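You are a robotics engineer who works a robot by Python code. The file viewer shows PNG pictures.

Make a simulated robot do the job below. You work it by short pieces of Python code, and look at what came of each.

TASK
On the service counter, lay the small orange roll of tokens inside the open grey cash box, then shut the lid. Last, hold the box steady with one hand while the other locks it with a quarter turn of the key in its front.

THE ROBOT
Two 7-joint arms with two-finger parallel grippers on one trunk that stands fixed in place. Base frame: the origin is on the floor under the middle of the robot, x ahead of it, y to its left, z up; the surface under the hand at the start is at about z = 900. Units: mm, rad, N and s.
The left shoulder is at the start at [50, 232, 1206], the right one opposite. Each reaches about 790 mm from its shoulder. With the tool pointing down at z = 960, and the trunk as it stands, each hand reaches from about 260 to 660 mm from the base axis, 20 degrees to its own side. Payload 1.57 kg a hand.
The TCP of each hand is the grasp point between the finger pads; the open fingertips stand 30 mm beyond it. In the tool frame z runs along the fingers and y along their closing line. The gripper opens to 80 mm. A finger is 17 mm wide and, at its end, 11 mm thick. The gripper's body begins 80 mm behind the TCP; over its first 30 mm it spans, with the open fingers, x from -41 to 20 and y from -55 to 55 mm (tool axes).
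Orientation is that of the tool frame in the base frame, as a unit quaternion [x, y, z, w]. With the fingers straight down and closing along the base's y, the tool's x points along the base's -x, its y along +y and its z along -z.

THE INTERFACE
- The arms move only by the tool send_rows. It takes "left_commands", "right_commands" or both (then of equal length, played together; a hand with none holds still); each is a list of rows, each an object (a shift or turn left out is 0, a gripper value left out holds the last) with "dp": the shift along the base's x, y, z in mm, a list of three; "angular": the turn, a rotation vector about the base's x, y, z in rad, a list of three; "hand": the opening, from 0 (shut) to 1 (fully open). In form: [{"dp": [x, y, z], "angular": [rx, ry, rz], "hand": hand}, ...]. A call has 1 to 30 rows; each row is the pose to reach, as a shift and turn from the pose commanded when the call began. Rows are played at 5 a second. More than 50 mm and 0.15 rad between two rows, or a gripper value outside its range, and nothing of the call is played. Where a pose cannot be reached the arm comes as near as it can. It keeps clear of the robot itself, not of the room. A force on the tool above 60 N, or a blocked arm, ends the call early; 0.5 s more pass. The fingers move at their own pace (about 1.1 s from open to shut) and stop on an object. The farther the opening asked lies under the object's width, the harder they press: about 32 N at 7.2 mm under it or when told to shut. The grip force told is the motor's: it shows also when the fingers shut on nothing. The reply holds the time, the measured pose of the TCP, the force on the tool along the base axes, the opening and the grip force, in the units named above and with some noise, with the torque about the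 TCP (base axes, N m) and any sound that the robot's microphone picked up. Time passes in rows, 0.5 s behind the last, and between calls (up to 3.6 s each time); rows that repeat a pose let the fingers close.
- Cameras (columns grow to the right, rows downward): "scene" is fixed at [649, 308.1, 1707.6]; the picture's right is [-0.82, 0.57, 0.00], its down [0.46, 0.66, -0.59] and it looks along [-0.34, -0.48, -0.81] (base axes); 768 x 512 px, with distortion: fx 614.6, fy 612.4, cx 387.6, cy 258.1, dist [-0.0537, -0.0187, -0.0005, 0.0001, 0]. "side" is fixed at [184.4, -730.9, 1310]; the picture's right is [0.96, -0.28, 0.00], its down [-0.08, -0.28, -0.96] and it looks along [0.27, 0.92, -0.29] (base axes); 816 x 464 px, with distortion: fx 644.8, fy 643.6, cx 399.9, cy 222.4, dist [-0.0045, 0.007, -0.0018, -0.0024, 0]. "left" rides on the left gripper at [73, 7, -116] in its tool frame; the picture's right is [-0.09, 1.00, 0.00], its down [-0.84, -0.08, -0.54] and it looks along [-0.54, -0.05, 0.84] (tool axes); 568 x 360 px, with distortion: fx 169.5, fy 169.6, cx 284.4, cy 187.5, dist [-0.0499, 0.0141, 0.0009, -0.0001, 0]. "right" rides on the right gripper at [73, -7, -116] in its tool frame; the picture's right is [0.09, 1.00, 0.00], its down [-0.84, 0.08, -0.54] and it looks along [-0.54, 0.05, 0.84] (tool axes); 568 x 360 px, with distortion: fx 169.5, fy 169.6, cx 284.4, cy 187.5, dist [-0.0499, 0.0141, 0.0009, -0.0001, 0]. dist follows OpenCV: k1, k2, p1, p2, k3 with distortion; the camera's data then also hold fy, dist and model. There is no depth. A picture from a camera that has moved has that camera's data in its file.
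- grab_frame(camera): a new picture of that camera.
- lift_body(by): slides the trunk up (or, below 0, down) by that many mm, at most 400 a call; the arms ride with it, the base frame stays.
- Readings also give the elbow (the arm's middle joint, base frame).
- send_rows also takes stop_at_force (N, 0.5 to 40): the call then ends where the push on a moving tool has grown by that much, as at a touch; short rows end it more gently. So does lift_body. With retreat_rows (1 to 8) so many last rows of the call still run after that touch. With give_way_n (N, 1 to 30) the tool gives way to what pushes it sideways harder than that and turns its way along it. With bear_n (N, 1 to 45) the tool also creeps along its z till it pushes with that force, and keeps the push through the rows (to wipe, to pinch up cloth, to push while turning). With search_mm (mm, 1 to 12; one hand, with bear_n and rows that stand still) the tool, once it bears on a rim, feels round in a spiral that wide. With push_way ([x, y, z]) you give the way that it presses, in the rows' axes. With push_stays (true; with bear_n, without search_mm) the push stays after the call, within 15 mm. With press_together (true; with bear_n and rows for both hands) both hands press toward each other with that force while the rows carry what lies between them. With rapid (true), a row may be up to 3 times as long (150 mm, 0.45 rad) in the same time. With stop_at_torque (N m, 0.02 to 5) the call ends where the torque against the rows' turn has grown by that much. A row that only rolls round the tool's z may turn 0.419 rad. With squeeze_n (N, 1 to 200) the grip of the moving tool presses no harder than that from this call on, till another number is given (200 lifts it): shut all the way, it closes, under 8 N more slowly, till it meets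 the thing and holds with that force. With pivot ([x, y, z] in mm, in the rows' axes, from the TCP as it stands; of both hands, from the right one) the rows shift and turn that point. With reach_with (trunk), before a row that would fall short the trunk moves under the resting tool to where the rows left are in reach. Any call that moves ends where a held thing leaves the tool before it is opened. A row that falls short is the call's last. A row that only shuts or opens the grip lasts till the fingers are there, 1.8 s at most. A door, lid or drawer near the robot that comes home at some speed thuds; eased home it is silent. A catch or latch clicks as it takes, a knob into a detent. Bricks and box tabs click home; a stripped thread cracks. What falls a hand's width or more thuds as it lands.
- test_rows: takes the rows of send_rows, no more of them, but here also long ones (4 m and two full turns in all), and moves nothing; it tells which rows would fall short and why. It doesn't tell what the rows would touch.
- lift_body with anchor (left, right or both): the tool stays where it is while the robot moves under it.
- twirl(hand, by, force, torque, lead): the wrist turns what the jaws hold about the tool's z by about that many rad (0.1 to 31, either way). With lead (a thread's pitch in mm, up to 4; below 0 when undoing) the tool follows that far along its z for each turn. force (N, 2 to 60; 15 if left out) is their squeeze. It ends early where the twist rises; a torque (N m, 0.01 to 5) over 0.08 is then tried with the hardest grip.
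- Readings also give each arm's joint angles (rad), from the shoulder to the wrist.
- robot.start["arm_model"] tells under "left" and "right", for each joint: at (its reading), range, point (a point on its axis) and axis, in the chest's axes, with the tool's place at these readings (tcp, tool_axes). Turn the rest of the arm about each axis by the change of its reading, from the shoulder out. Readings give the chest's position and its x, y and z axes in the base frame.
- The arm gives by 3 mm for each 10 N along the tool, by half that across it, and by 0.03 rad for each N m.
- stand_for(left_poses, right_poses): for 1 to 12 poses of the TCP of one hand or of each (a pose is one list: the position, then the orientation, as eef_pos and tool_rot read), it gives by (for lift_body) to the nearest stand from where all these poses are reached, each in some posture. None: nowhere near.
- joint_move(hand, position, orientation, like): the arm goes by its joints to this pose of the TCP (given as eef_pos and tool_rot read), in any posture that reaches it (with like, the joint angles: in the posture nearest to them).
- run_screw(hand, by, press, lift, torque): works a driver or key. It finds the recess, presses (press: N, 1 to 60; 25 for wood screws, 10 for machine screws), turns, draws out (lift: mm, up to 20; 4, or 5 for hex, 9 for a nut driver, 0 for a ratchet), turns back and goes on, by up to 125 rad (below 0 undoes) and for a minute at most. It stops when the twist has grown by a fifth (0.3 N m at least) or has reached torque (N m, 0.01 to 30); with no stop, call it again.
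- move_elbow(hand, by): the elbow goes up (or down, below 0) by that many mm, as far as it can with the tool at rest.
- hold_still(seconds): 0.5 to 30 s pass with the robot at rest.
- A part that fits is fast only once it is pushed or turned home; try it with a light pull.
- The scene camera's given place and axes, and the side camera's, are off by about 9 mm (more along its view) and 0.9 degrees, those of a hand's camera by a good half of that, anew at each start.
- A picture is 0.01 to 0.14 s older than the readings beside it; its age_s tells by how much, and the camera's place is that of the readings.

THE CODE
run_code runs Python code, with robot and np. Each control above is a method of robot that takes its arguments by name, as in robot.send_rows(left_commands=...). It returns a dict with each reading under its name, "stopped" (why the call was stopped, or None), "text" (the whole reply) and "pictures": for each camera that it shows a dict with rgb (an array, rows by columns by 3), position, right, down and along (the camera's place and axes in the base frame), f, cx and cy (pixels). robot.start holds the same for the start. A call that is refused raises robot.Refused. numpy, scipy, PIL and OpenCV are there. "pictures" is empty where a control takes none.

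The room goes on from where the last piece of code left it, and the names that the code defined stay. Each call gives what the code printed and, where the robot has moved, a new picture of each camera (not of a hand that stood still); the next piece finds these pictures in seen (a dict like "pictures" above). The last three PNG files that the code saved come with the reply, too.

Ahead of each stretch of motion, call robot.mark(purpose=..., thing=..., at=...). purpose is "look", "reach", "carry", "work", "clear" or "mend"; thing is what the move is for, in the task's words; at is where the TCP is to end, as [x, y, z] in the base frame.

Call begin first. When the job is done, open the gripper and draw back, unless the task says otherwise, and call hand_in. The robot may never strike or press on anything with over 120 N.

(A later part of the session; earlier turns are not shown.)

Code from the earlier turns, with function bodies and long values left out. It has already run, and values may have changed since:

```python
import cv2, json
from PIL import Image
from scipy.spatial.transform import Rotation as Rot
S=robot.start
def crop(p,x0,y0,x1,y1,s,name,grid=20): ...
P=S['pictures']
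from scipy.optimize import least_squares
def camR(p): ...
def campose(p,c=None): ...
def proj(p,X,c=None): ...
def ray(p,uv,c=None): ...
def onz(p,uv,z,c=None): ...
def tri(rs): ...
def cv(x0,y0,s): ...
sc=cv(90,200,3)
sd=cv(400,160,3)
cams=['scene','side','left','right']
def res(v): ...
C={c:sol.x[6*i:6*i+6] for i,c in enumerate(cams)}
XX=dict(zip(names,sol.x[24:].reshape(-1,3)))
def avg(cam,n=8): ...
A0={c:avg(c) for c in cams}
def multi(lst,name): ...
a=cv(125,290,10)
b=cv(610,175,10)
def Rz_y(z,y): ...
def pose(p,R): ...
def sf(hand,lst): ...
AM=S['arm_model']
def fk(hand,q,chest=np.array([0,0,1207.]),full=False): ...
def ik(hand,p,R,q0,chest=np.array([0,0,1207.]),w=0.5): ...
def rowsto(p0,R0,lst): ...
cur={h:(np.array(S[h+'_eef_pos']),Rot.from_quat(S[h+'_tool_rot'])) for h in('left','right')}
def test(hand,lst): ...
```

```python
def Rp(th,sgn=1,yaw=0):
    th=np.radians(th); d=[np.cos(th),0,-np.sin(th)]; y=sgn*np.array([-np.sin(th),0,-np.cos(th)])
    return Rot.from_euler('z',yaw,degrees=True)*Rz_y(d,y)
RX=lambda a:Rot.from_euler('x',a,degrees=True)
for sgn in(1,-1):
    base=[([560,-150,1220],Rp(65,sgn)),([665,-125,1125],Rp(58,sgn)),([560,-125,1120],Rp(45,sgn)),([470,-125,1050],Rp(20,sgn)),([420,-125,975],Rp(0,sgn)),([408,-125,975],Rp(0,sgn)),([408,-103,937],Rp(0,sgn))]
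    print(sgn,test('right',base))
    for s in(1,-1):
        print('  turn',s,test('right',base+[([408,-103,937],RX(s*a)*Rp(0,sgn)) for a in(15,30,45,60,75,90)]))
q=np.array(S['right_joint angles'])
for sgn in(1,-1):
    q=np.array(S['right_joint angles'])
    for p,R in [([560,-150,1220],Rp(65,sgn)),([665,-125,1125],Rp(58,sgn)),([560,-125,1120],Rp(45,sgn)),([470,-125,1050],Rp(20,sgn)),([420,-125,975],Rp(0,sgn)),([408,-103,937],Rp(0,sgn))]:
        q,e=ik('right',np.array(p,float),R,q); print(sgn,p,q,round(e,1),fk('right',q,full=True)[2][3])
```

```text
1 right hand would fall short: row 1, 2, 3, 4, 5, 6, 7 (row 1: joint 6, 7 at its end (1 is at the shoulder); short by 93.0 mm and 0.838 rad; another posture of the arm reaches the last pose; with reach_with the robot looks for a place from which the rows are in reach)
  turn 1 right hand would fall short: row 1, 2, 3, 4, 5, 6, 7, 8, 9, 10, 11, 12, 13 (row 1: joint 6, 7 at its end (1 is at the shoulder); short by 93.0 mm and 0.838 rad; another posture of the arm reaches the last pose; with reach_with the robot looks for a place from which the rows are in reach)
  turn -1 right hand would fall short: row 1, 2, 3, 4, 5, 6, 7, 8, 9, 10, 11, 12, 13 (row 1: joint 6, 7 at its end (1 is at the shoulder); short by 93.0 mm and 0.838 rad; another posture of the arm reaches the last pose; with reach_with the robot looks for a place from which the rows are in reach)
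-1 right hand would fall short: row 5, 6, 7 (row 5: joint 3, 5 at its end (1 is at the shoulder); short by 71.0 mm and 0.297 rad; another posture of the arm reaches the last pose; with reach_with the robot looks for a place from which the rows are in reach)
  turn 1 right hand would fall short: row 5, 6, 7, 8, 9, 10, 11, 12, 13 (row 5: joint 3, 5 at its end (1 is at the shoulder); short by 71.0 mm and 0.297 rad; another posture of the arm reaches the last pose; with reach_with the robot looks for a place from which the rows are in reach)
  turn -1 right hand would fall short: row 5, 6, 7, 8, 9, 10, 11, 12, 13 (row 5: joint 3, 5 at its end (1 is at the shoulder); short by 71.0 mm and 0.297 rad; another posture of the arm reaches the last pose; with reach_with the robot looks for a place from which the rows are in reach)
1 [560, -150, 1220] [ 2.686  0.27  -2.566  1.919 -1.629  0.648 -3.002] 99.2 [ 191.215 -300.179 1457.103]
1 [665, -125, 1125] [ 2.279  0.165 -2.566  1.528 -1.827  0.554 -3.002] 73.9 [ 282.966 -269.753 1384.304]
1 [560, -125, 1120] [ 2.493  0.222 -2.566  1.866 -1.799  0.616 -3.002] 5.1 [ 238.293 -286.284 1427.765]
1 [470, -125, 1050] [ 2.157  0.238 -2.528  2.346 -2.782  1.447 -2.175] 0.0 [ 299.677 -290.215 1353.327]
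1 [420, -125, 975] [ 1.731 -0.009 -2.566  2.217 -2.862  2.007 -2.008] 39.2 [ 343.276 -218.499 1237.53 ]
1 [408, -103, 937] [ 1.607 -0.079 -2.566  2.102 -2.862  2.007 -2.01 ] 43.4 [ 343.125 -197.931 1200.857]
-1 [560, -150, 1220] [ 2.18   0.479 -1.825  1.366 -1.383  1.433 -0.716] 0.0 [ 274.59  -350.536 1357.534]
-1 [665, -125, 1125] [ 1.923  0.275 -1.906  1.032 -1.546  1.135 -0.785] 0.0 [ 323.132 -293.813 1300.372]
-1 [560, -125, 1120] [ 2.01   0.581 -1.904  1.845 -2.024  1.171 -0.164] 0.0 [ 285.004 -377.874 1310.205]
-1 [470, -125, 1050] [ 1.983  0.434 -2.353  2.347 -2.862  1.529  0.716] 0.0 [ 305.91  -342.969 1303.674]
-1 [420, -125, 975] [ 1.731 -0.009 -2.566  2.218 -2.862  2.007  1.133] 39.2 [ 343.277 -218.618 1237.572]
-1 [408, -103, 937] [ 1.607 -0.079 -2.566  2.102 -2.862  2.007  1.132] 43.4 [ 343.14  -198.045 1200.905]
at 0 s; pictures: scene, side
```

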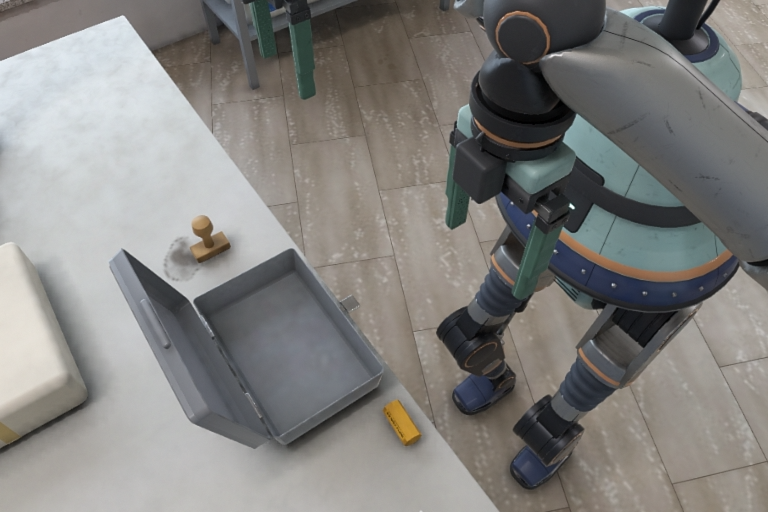

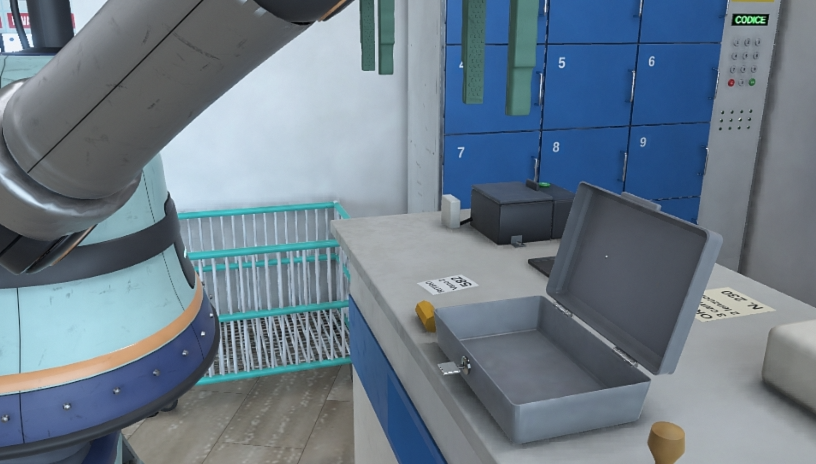

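```python
rng=np.random.default_rng(0)
def sols(hand,p,R,n=80,chest=np.array([0,0,1207.])):
    rg_=np.array(AM[hand]['range']); out=[]
    for i in range(n):
        q,e=ik(hand,np.array(p,float),R,rng.uniform(rg_[:,0],rg_[:,1]),chest,w=0.1)
        if e<0.5: out.append((q,fk(hand,q,chest,True)[2][3]))
    out.sort(key=lambda s:s[1][0]); return out
for q,e in sols('right',[408,-103,937],Rp(0,-1),120):
    if e[1]<-200: print(q.round(2),e.round(0))
for x in(385,395,405,412):
    print(x,[sf('right',[([x,-103,937],RX(a)*Rp(0,-1))]) for a in(-90,-45,0,45,90,135,180,225)])
```

```text
[-0.42  0.05 -0.51  2.06  1.58  0.48 -0.19] [ -54. -237.  931.]
[-0.42  0.05 -0.51  2.06 -1.56 -0.48  2.95] [ -54. -237.  931.]
[-0.42  0.06 -0.52  2.06  1.59  0.49 -0.19] [ -53. -239.  931.]
[-0.4   0.08 -0.54  2.06 -1.54 -0.52  2.95] [ -50. -245.  929.]
[-0.4   0.08 -0.54  2.06 -1.54 -0.52  2.95] [ -49. -246.  929.]
[-0.36  0.14 -0.59  2.06  1.64  0.6  -0.19] [ -39. -263.  927.]
[-0.35  0.16 -0.6   2.06  1.65  0.61 -0.18] [ -36. -267.  927.]
[-0.33  0.19 -0.63  2.06  1.67  0.66 -0.18] [ -29. -276.  926.]
[-0.33  0.19 -0.63  2.06 -1.47 -0.66  2.96] [ -29. -277.  926.]
[-0.32  0.2  -0.64  2.06 -1.47 -0.67  2.97] [ -26. -280.  926.]
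[-0.3   0.23 -0.67  2.06 -1.45 -0.71  2.97] [ -20. -288.  926.]
[-0.2   0.33 -0.78  2.06 -1.39 -0.85  3.  ] [   7. -315.  927.]
[-0.2   0.33 -0.78  2.06 -1.39 -0.85  3.  ] [   7. -315.  927.]
[-0.2   0.33 -0.78  2.06 -1.39 -0.85  3.  ] [   7. -315.  927.]
[-0.2   0.33 -0.78  2.06 -1.39 -0.85  3.  ] [   7. -315.  927.]
[-0.2   0.33 -0.78  2.06 -1.39 -0.85  3.  ] [   7. -315.  927.]
[-0.2   0.33 -0.78  2.06 -1.39 -0.85  3.  ] [   7. -315.  927.]
[-0.2   0.33 -0.78  2.06 -1.39 -0.85  3.  ] [   7. -315.  927.]
[-0.17  0.36 -0.82  2.06  1.77  0.89 -0.13] [  16. -323.  928.]
[-0.11  0.41 -0.89  2.06  1.8   0.97 -0.11] [  32. -336.  931.]
[-0.08  0.43 -0.93  2.06  1.81  1.   -0.1 ] [  41. -342.  933.]
[ 0.03  0.5  -1.05  2.06  1.86  1.12 -0.06] [  68. -358.  940.]
[ 0.04  0.5  -1.06  2.06  1.87  1.12 -0.06] [  70. -358.  941.]
[ 0.09  0.52 -1.11  2.06  1.89  1.17 -0.04] [  81. -364.  945.]
[ 0.14  0.54 -1.17  2.06  1.91  1.22 -0.03] [  94. -369.  949.]
[ 0.29  0.59 -1.34  2.06  1.98  1.35  0.03] [ 127. -379.  963.]
[ 0.41  0.6  -1.47  2.06  2.03  1.44  0.07] [ 153. -383.  975.]
[ 0.57  0.6  -1.64  2.06  2.1   1.56  0.13] [ 185. -383.  992.]
[ 0.57  0.6  -1.65  2.06  2.1   1.57  0.14] [ 186. -383.  993.]
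[ 0.58  0.6  -1.66  2.06  2.11  1.57  0.14] [ 187. -383.  994.]
[ 0.58  0.6  -1.66  2.06 -1.04 -1.57 -3.  ] [ 187. -383.  994.]
[ 0.58  0.6  -1.66  2.06 -1.04 -1.57 -3.  ] [ 187. -383.  994.]
[ 0.58  0.6  -1.66  2.06 -1.04 -1.57 -3.  ] [ 187. -383.  994.]
[ 0.6   0.6  -1.68  2.06  2.11  1.58  0.15] [ 191. -383.  996.]
[ 0.62  0.6  -1.7   2.06  2.12  1.6   0.16] [ 195. -382.  998.]
[ 0.66  0.59 -1.75  2.06 -0.99 -1.63 -2.96] [ 204. -381. 1004.]
[ 0.67  0.59 -1.76  2.06  2.15  1.64  0.18] [ 206. -380. 1005.]
[ 0.76  0.58 -1.85  2.06 -0.94 -1.7  -2.92] [ 223. -377. 1016.]
[ 0.77  0.57 -1.86  2.06 -0.94 -1.71 -2.91] [ 225. -376. 1017.]
[ 0.77  0.57 -1.87  2.06 -0.93 -1.71 -2.91] [ 226. -376. 1018.]
[ 0.8   0.57 -1.9   2.06 -0.92 -1.73 -2.89] [ 231. -374. 1022.]
[ 0.86  0.55 -1.96  2.06 -0.88 -1.77 -2.86] [ 242. -370. 1030.]
[ 0.86  0.55 -1.96  2.06 -0.88 -1.77 -2.86] [ 243. -369. 1031.]
[ 0.89  0.53 -2.    2.06 -0.86 -1.8  -2.84] [ 249. -366. 1036.]
[ 0.91  0.53 -2.02  2.06 -0.84 -1.81 -2.83] [ 252. -365. 1038.]
[ 1.01  0.48 -2.13  2.06  2.37  1.88  0.39] [ 272. -353. 1054.]
[ 1.06  0.45 -2.19  2.06  2.42  1.92  0.43] [ 282. -345. 1064.]
[ 1.06  0.45 -2.19  2.06 -0.71 -1.93 -2.7 ] [ 283. -344. 1065.]
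[ 1.07  0.44 -2.2   2.06 -0.71 -1.93 -2.7 ] [ 284. -344. 1065.]
385 ['by: None', 'by: None', 'by: None', 'by: 0.0', 'by: 0.0', 'by: 0.0', 'by: None', 'by: 0.0']
395 ['by: None', 'by: None', 'by: None', 'by: 0.0', 'by: 0.0', 'by: 0.0', 'by: 0.0', 'by: 0.0']
405 ['by: None', 'by: None', 'by: None', 'by: 0.0', 'by: 0.0', 'by: 0.0', 'by: 0.0', 'by: 0.0']
412 ['by: None', 'by: None', 'by: None', 'by: 0.0', 'by: 0.0', 'by: 0.0', 'by: 0.0', 'by: 0.0']
at 0 s; pictures: scene, side
```

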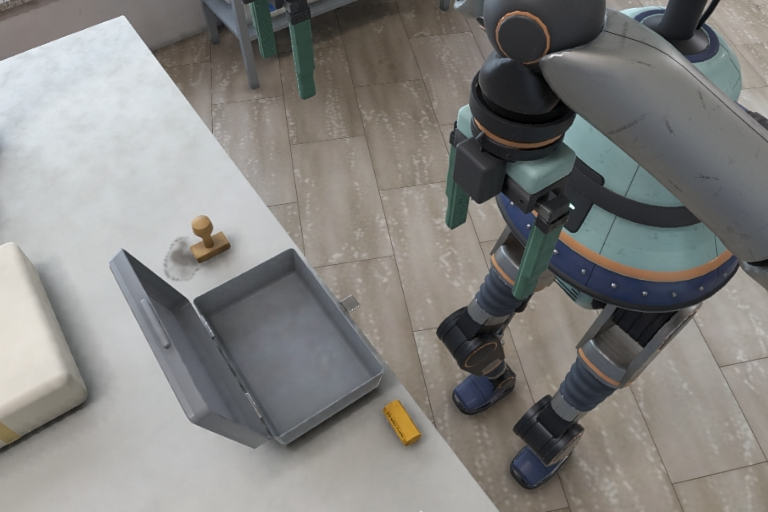

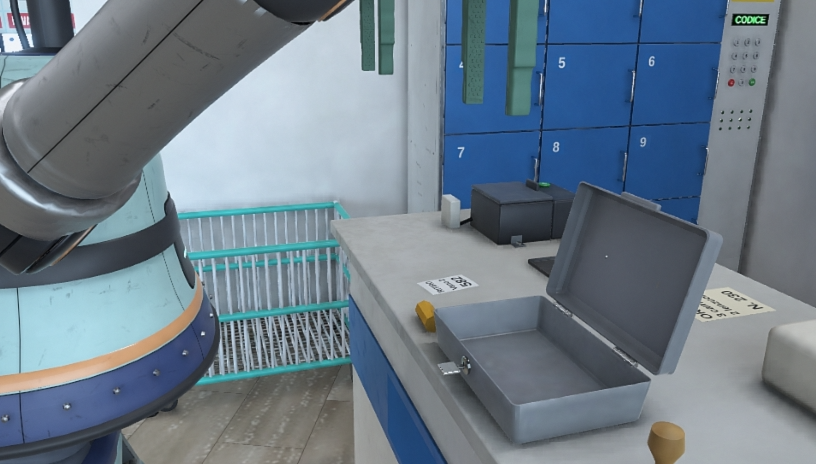

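```python
import time
t0=time.time()
for x in(408,415,430,460,500):
    print(x,[(a,sf('right',[([x,-103,937],RX(a)*Rp(0,-1))])[4:]) for a in(-120,-105,-90,-60,-30,0,15,30)],round(time.time()-t0))
for uv in[(220,330),(205,285),(190,250),(178,215),(163,160),(215,365)]:
    t,d=ray(P['side'],uv,C['side']); s=-(t[:2]@d[:2])/(d[:2]@d[:2]); X=t+s*d; print(uv,X,np.hypot(*X[:2]))
```

```text
408 [(-120, '0.0'), (-105, '0.0'), (-90, 'None'), (-60, '0.0'), (-30, 'None'), (0, 'None'), (15, '0.0'), (30, '0.0')] 2
415 [(-120, '0.0'), (-105, '0.0'), (-90, 'None'), (-60, '0.0'), (-30, 'None'), (0, 'None'), (15, '0.0'), (30, '0.0')] 3
430 [(-120, '0.0'), (-105, '0.0'), (-90, '-100.0'), (-60, '0.0'), (-30, '-200.0'), (0, '-200.0'), (15, '0.0'), (30, '0.0')] 4
460 [(-120, '0.0'), (-105, '0.0'), (-90, '0.0'), (-60, '0.0'), (-30, '-200.0'), (0, '-200.0'), (15, '0.0'), (30, '0.0')] 6
500 [(-120, '0.0'), (-105, '0.0'), (-90, '0.0'), (-60, '0.0'), (-30, '-200.0'), (0, '-200.0'), (15, '0.0'), (30, '0.0')] 7
(220, 330) [178.312   1.053 971.24 ] 178.31546831856613
(205, 285) [ 165.954    3.761 1029.482] 165.99650405800412
(190, 250) [ 153.113    6.119 1073.185] 153.23526073031553
(178, 215) [ 143.965    7.521 1115.264] 144.16164160629066
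(163, 160) [ 134.26     8.76  1178.331] 134.54559397603924
(215, 365) [168.986   3.136 924.766] 169.0154833185339
at 0 s; pictures: scene, side
```

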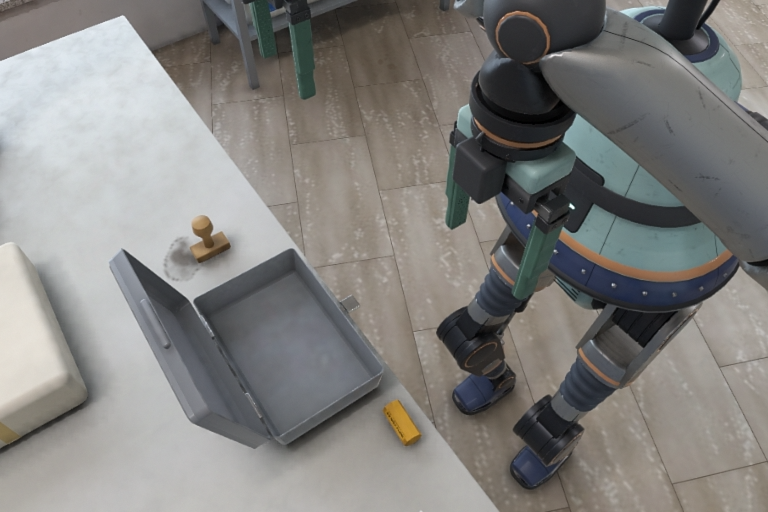

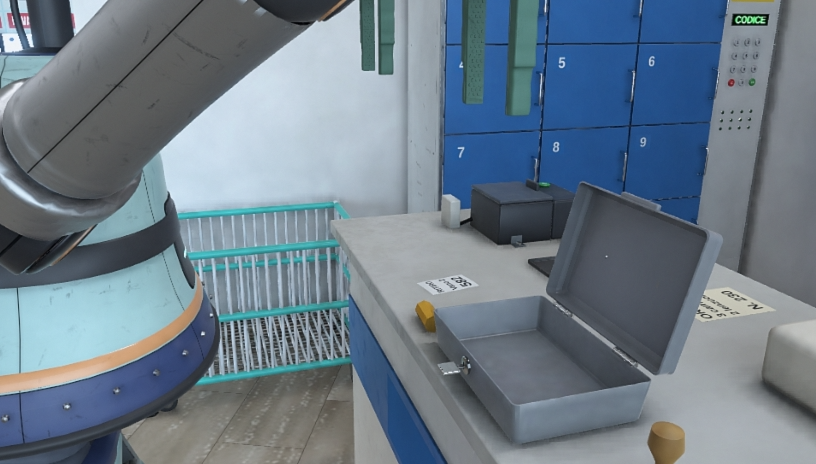

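```python
from scipy.spatial.transform import Slerp
from scipy.interpolate import PchipInterpolator
KEYS=['eef_pos','tool_rot','wrist_force','torque','finger_gap','grasp_force','joint angles','elbow']
last={}
def show(r,hands=('left','right')):
    print('t',r.get('time'),'stopped',r['stopped'])
    for l in r['text'].split('\n'):
        if l.startswith('left_') and 'left' not in hands: continue
        if l.startswith('right_') and 'right' not in hands: continue
        if l.startswith('chest axes') or l.startswith('time'): continue
        print(' ',l)
def go(hand,lst,**kw):
    r=robot.send_rows(**{hand+'_commands':rowsto(*cur[hand],lst)},**kw)
    if r['stopped'] is None and not any(k in kw for k in('bear_n','give_way_n')): cur[hand]=(np.array(lst[-1][0],float),lst[-1][1])
    else: cur[hand]=(np.array(r[hand+'_eef_pos']),Rot.from_quat(r[hand+'_tool_rot']))
    last.update(r); show(r,(hand,)); return r
def ease(n): 
    t=np.arange(1,n+1)/n; return t*t*(3-2*t)
def bez(pts,s):
    pts=[np.array(p,float) for p in pts]
    while len(pts)>1: pts=[a*(1-s)+b*s for a,b in zip(pts[:-1],pts[1:])]
    return pts[0]
def path(st,pts,R1,n,h0=None,h1=None):
    sl=Slerp([0,1],Rot.concatenate([st[1],R1]))
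    return [(bez([st[0]]+list(pts),s),sl(min(s,1)),None if h1 is None else h0+(h1-h0)*s) for s in ease(n)]
def chk(hand,lst):
    ps=[cur[hand]]+[(np.array(e[0]),e[1]) for e in lst]
    return len(lst),max(np.linalg.norm(a[0]-b[0]) for a,b in zip(ps,ps[1:])),max((a[1]*b[1].inv()).magnitude() for a,b in zip(ps,ps[1:]))
Rroll=Rz_y([0,0,-1],[-1,0.058,0])
l=path(cur['left'],[[460,82,1150],[468.7,80,995]],Rroll,17,1,0.7)
print(chk('left',l)); t=test('left',l); print(t)
if 'every row' in t:
    robot.mark(purpose='reach',thing='small orange roll of tokens',at=[468.7,80,937])
    r=go('left',l)
```

```text
(17, np.float64(27.117986230733717), 0.1333337907517304)
every row is in reach
t 3.9 stopped None
  left_eef_pos: [468.9, 80.0, 993.5]
  left_tool_rot: [-0.686, 0.727, 0.002, 0.0]
  left_wrist_force: [0.5, -0.3, 0.7]
  left_torque: [0.0, -0.02, -0.02]
  left_finger_gap: 58.0
  left_grasp_force: 0.2
  left_joint angles: [1.908, 0.323, -2.053, 1.527, -1.213, 1.237, -0.565]
  left_elbow: [320.0, 312.3, 1291.1]
  left joints allow a turn about the tool's z of: [2.443, -3.84]
  trunk travel left (down, up): [-375.0, 68.0]
  chest position: [-0.3, -0.2, 1207.0]
at 4 s; pictures: scene, left, side
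```

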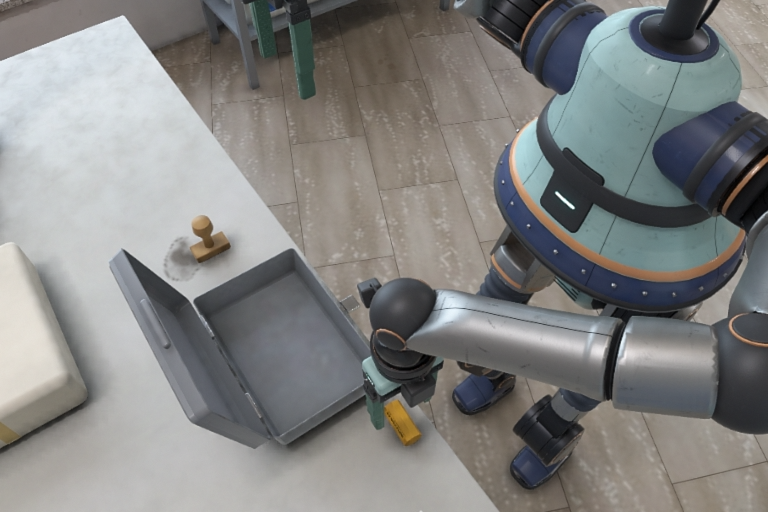

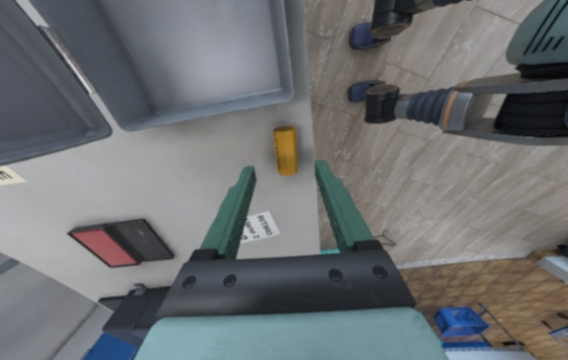

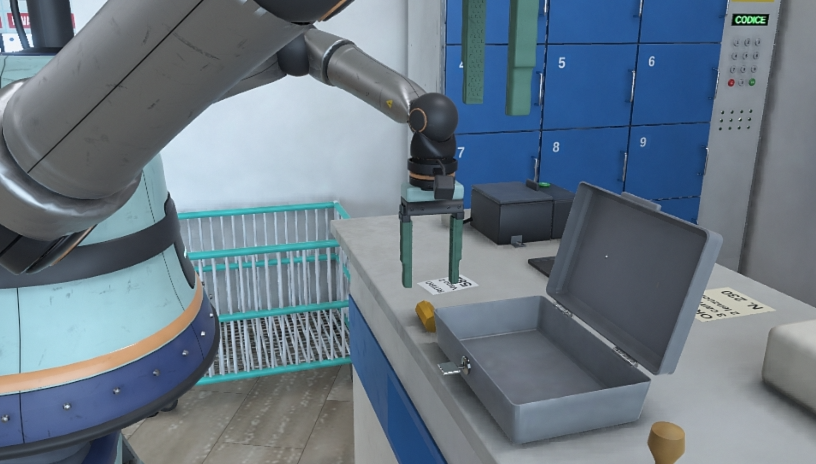

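```python
A1={c:avg(c,5) for c in('scene','side','left')}
r1=dict(r)
def T(r,h): return np.array(r[h+'_eef_pos']),Rot.from_quat(r[h+'_tool_rot'])
p,R=T(r1,'left'); g=r1['left_finger_gap']/2
for c in A1:
    print(c,[proj(A1[c],p+R.apply([0,s*g,30]),C[c])[0].round(1) for s in(1,-1)],proj(A1[c],XX['roll'],C[c]),proj(A1[c],XX['FL'],C[c]),proj(A1[c],XX['BL'],C[c]))
print([proj(A1['left'],p+R.apply([0,s*g,30]))[0].round(1) for s in(1,-1)])
multi([(A1['left'],220,80,350,250,7)],'a.png')
multi([(A1['side'],390,245,480,345,8),(A1['scene'],355,385,430,455,8)],'b.png')
multi([(A1['left'],0,0,200,180,5)],'c.png')
```

```text
scene [array([421.3, 397.5]), array([382.1, 420.5])] [[401.614 422.133]] [[382.933 369.56 ]] [[275.14  438.023]]
side [array([408.9, 287.6]), array([447.8, 284.2])] [[427.738 315.616]] [[433.976 308.837]] [[541.744 295.567]]
left [array([313.6, 164.6]), array([254.7, 169.5])] [[284.121 150.299]] [[288.452  95.192]] [[116.145 127.443]]
[array([316.2, 165.1]), array([255.5, 170.1])]
at 4 s; pictures: a.png, b.png, c.png
```

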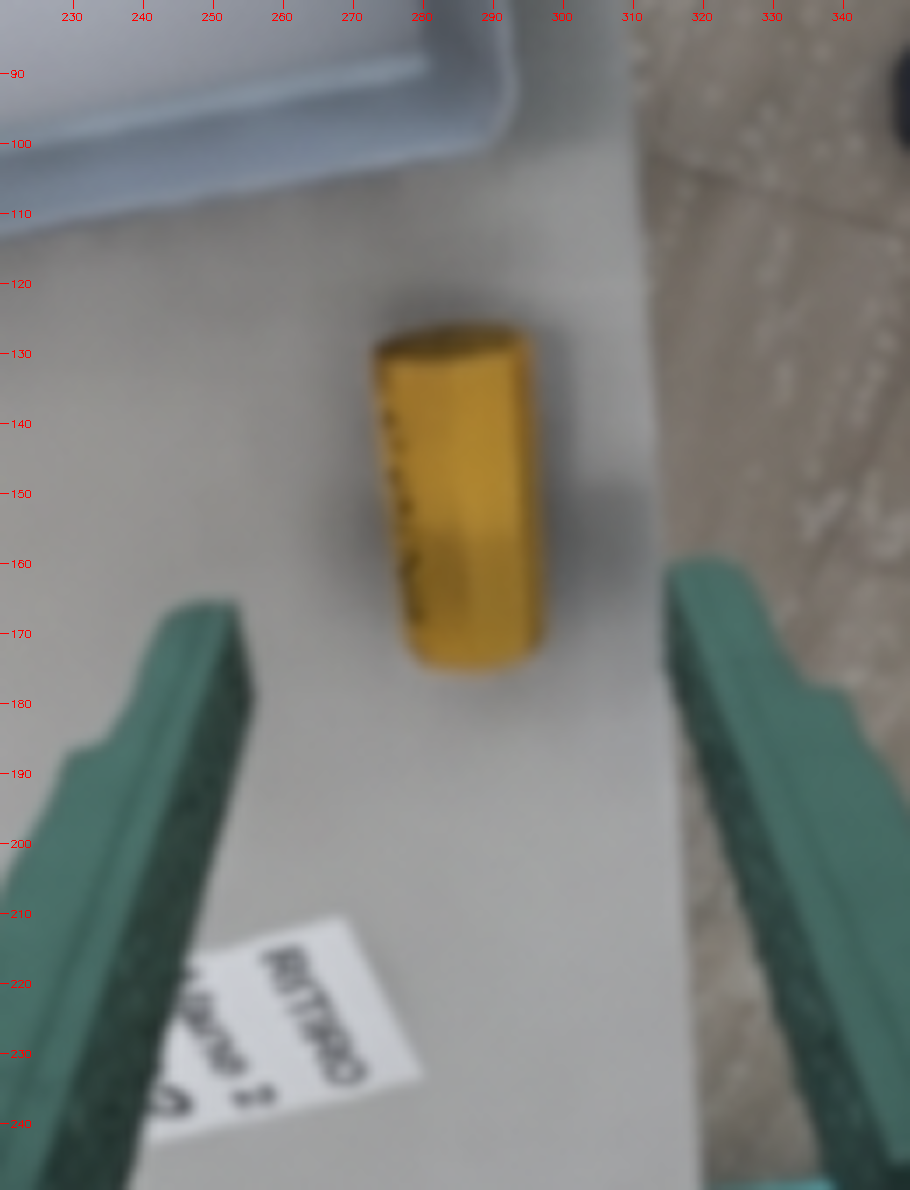

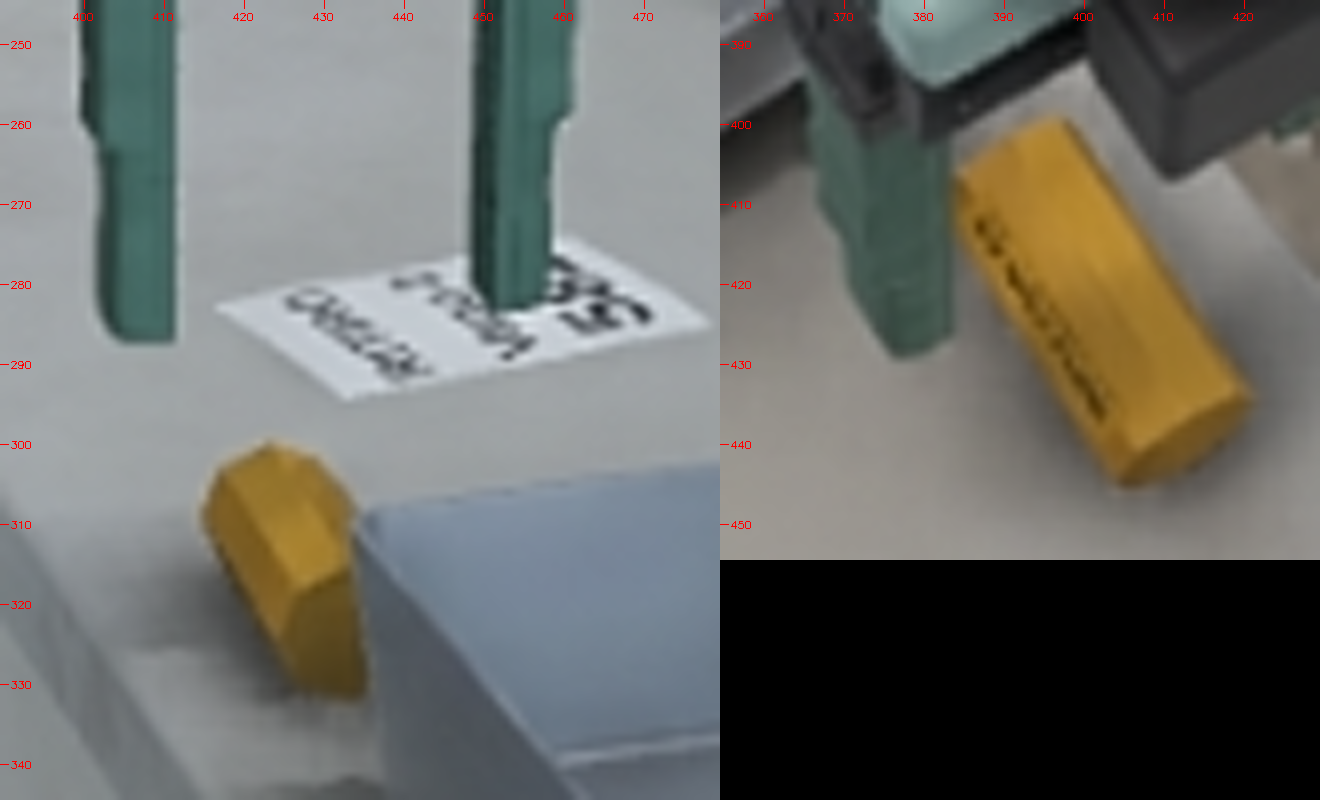

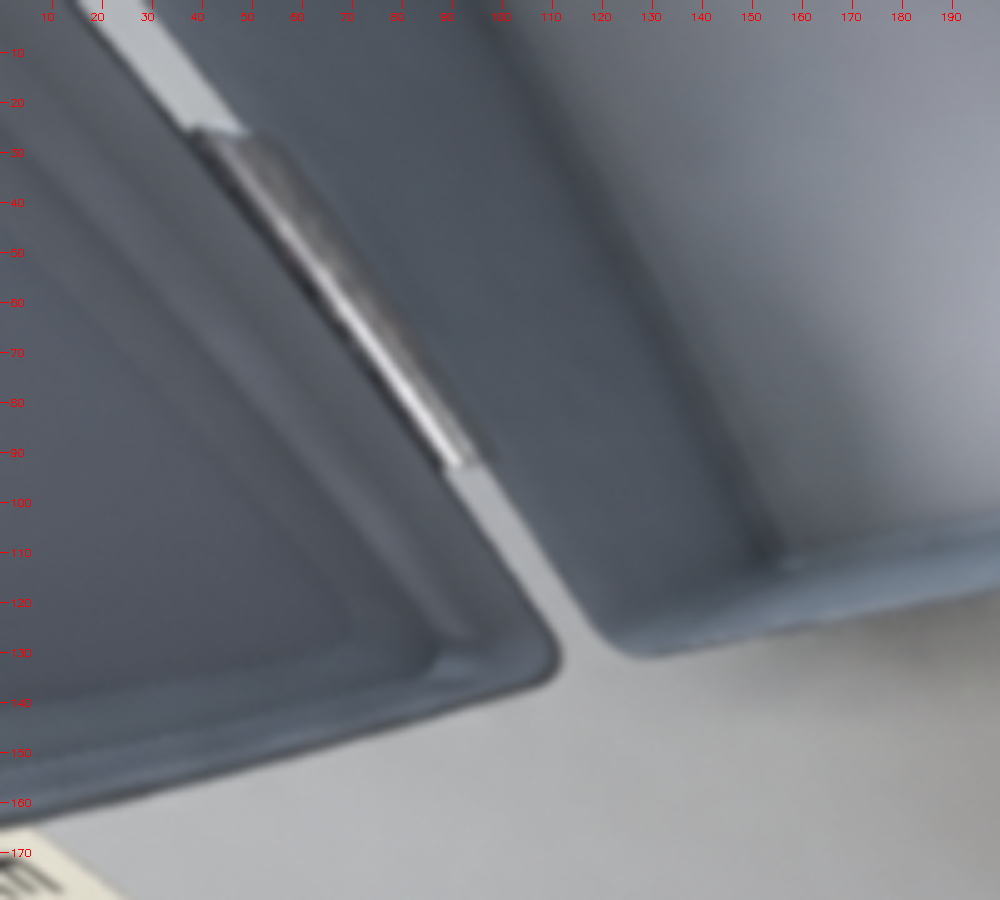

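```python
l=path(cur['left'],[[467.5,80,937.5]],Rroll,6,0.7,0.55)
l+=[(l[-1][0],Rroll,0.0)]
robot.mark(purpose='reach',thing='small orange roll of tokens',at=[467.5,80,936])
r=go('left',l,squeeze_n=15); r2=dict(r)
```

```text
t 6.8 stopped None
  left_eef_pos: [467.5, 80.7, 938.2]
  left_tool_rot: [-0.686, 0.727, 0.002, 0.0]
  left_wrist_force: [-0.3, 0.4, -0.3]
  left_torque: [0.01, 0.01, 0.02]
  left_finger_gap: 26.4
  left_grasp_force: 12.9
  left_joint angles: [1.819, 0.293, -2.121, 1.515, -1.278, 1.127, -0.543]
  left_elbow: [330.5, 302.4, 1266.0]
  left joints allow a turn about the tool's z of: [2.443, -3.665]
  trunk travel left (down, up): [-375.0, 68.0]
  chest position: [-0.3, -0.2, 1207.1]
at 7 s; pictures: scene, left, side
```

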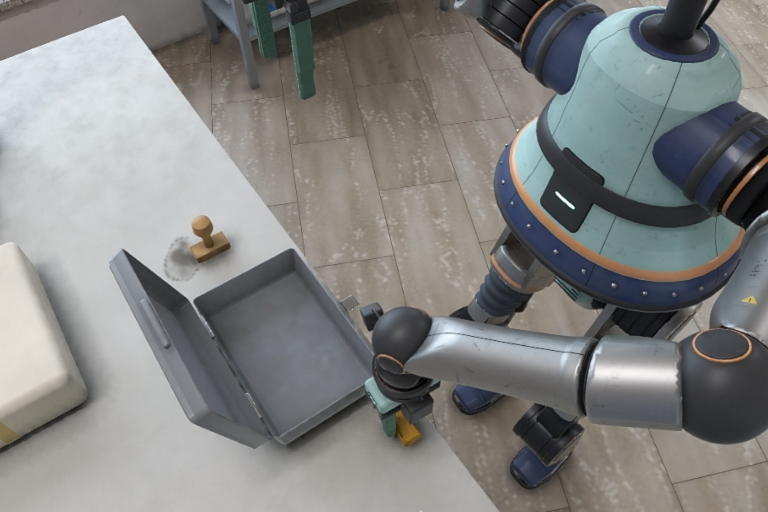

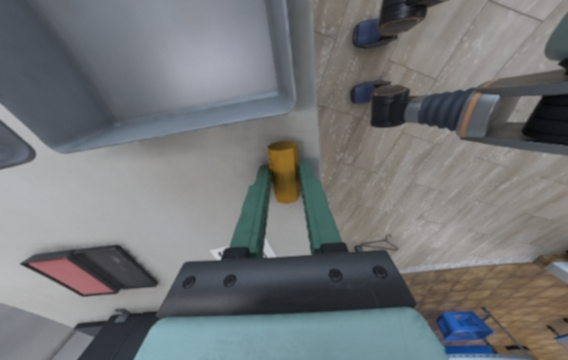

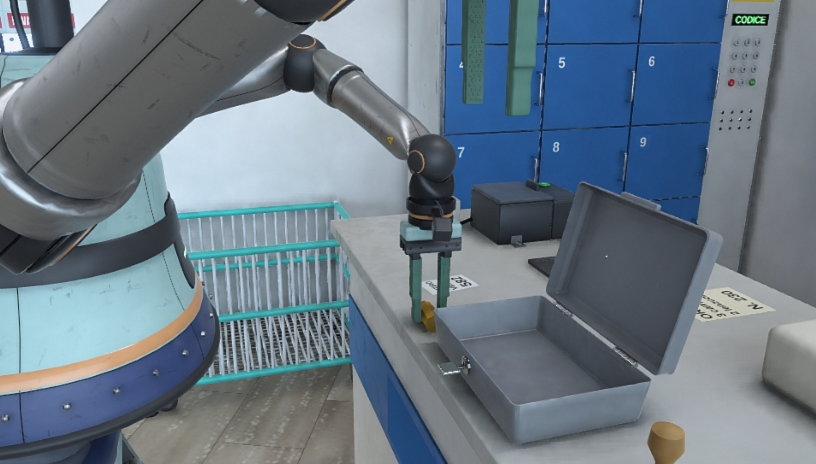

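```python
A2={c:avg(c,4) for c in('scene','side','left')}
pts=[[467.5,86,1050],[487,20,1060],[507,-50,1050],[507,-44,948]]
dense=path(cur['left'],pts,Rroll,200)
print(min(e[0][2]-37 for e in dense if -15<e[0][1]<57))
l=path(cur['left'],pts,Rroll,14); print(chk('left',l))
t=test('left',l+[([507,-44,935],Rroll)]); print(t)
if 'every row' in t:
    robot.mark(purpose='carry',thing='small orange roll of tokens',at=[507,-44,940])
    r=go('left',l)
    if r['stopped'] is None:
        r=go('left',[([507,-44,z],Rroll) for z in np.arange(946,935,-1.5)],stop_at_force=3); r3=dict(r)
```

```text
987.1081603158514
(14, np.float64(23.611563926573414), 0.0)
every row is in reach
t 10.1 stopped None
  left_eef_pos: [507.6, -41.7, 949.1]
  left_tool_rot: [-0.687, 0.727, -0.001, 0.0]
  left_wrist_force: [0.2, 0.1, -1.6]
  left_torque: [0.04, -0.01, 0.01]
  left_finger_gap: 26.4
  left_grasp_force: 12.7
  left_joint angles: [1.702, -0.131, -2.035, 0.941, -1.168, 1.269, -0.649]
  left_elbow: [336.6, 176.2, 1236.1]
  left joints allow a turn about the tool's z of: [2.269, -3.84]
  trunk travel left (down, up): [-375.0, 68.0]
  chest position: [-0.1, -0.2, 1206.8]
t 11.8 stopped stopped in row 6 (left hand): the force on the tool changed by as much as was asked; the commanded pose now lies on the row's line, as far along as the tool got
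  left_eef_pos: [506.7, -44.1, 942.9]
  left_tool_rot: [-0.687, 0.727, -0.001, 0.0]
  left_wrist_force: [-0.3, 0.3, -2.8]
  left_torque: [-0.01, 0.01, 0.01]
  left_finger_gap: 26.4
  left_grasp_force: 12.6
  left_joint angles: [1.688, -0.141, -2.039, 0.927, -1.173, 1.265, -0.651]
  left_elbow: [335.5, 174.3, 1231.1]
  left joints allow a turn about the tool's z of: [2.269, -3.84]
  trunk travel left (down, up): [-375.0, 68.0]
  chest position: [-0.3, -0.2, 1206.7]
  stopped in row 6 (left hand): the force on the tool changed by as much as was asked; the commanded pose now lies on the row's line, as far along as the tool got
at 12 s; pictures: scene, left, side
```

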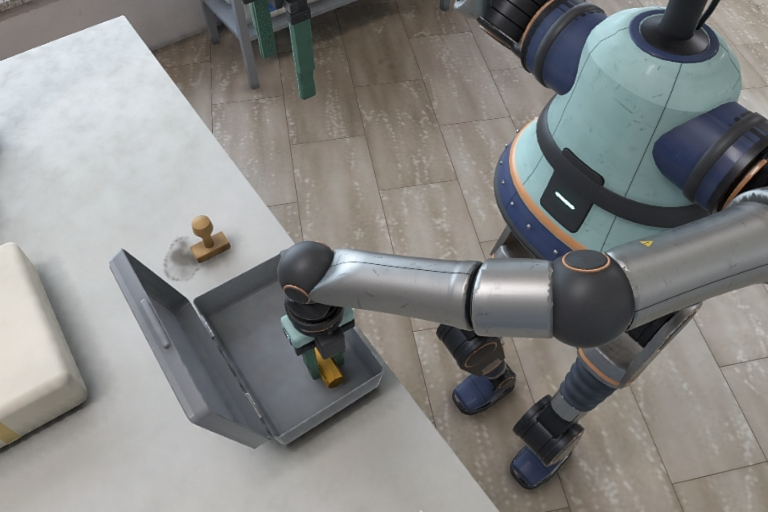

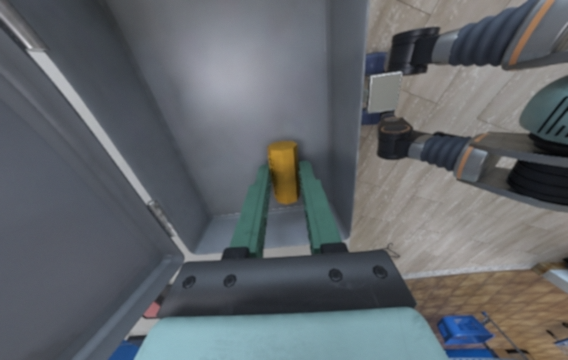

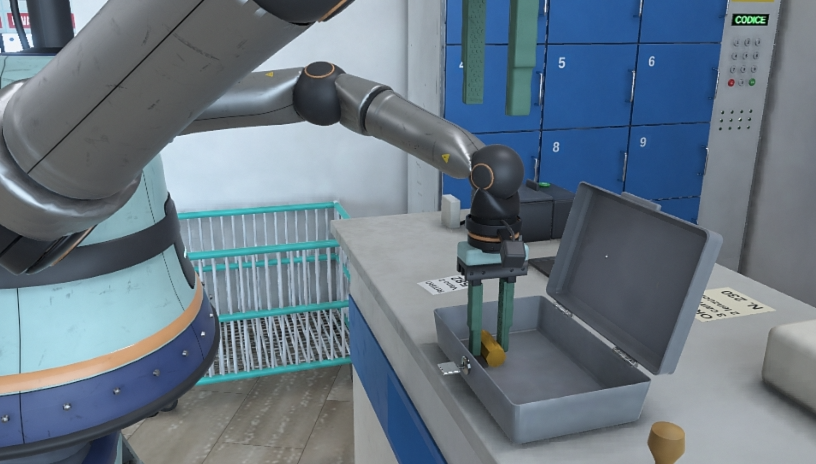

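```python
A3={c:avg(c,6) for c in('scene','side','left')}
p0=cur['left'][0].copy(); R0=cur['left'][1]
Rhold=RX(-30)*Rz_y([0,0,-1],[-1,0,0]); print(Rhold.as_matrix())
l=[(p0+[0,0,-1.5],R0,None),(p0+[0,0,-1.5],R0,0.55)]
pts=[[507,-44,1040],[503,0,1075],[500,100,1060]]
sl=Slerp([0,1],Rot.concatenate([R0,Rhold]))
for s in ease(12):
    l.append((bez([p0]+pts,s),sl(float(np.clip((s-0.2)/0.8,0,1))),0.55))
print(chk('left',l)); t=test('left',l); print(t)
if 'every row' in t:
    robot.mark(purpose='clear',thing='small orange roll of tokens',at=[500,100,1060])
    r=go('left',l); r4=dict(r)
```

```text
[[ 0.    -1.     0.   ]
 [-0.866  0.    -0.5  ]
 [ 0.5    0.    -0.866]]
(14, np.float64(23.97648437489094), 0.08129818642100253)
every row is in reach
t 15.1 stopped None
  left_eef_pos: [499.2, 100.8, 1061.8]
  left_tool_rot: [-0.683, 0.684, -0.182, -0.183]
  left_wrist_force: [-0.4, 0.3, 0.3]
  left_torque: [0.04, 0.0, 0.02]
  left_finger_gap: 43.4
  left_grasp_force: 0.1
  left_joint angles: [1.806, 0.661, -1.799, 1.497, -0.991, 1.14, -0.862]
  left_elbow: [287.3, 397.7, 1259.8]
  left joints allow a turn about the tool's z of: [2.269, -4.363]
  trunk travel left (down, up): [-375.0, 68.0]
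  chest position: [-0.4, 0.0, 1206.9]
at 15 s; pictures: scene, left, side
```

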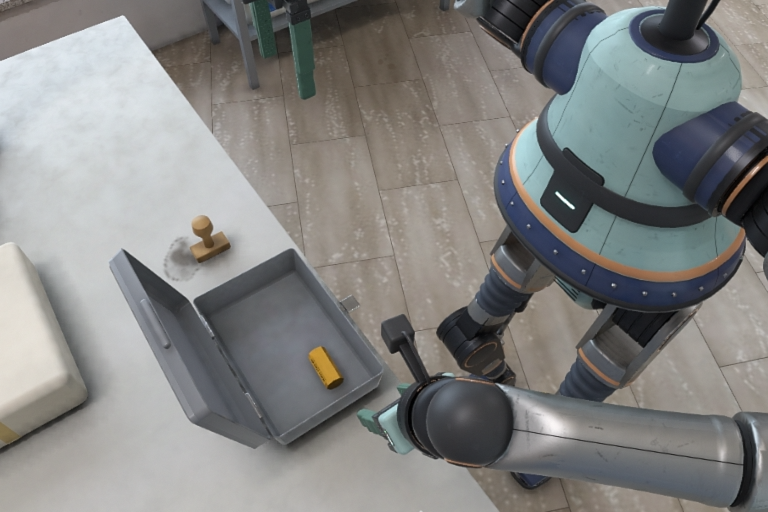

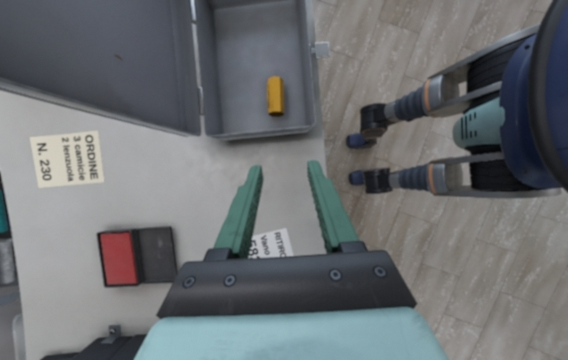

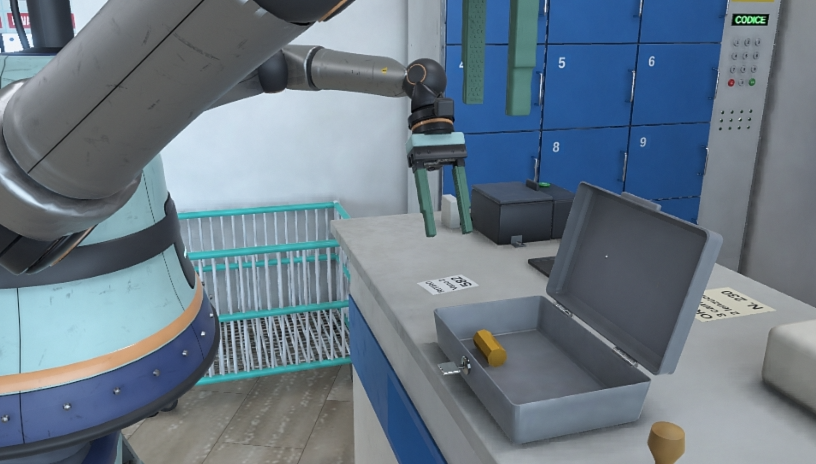

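```python
A4={c:avg(c,6) for c in('scene','side','left')}
multi([(A3['left'],350,55,420,130,8),(A4['left'],295,25,345,75,8),(A4['side'],415,205,485,245,8)],'a.png')
multi([(A4['scene'],185,290,285,450,6),(A4['side'],535,285,665,390,6)],'b.png')
multi([(A4['left'],170,0,340,200,5),(A2['side'],400,290,460,340,8)],'c.png')
```

```text
at 15 s; pictures: a.png, b.png, c.png
```

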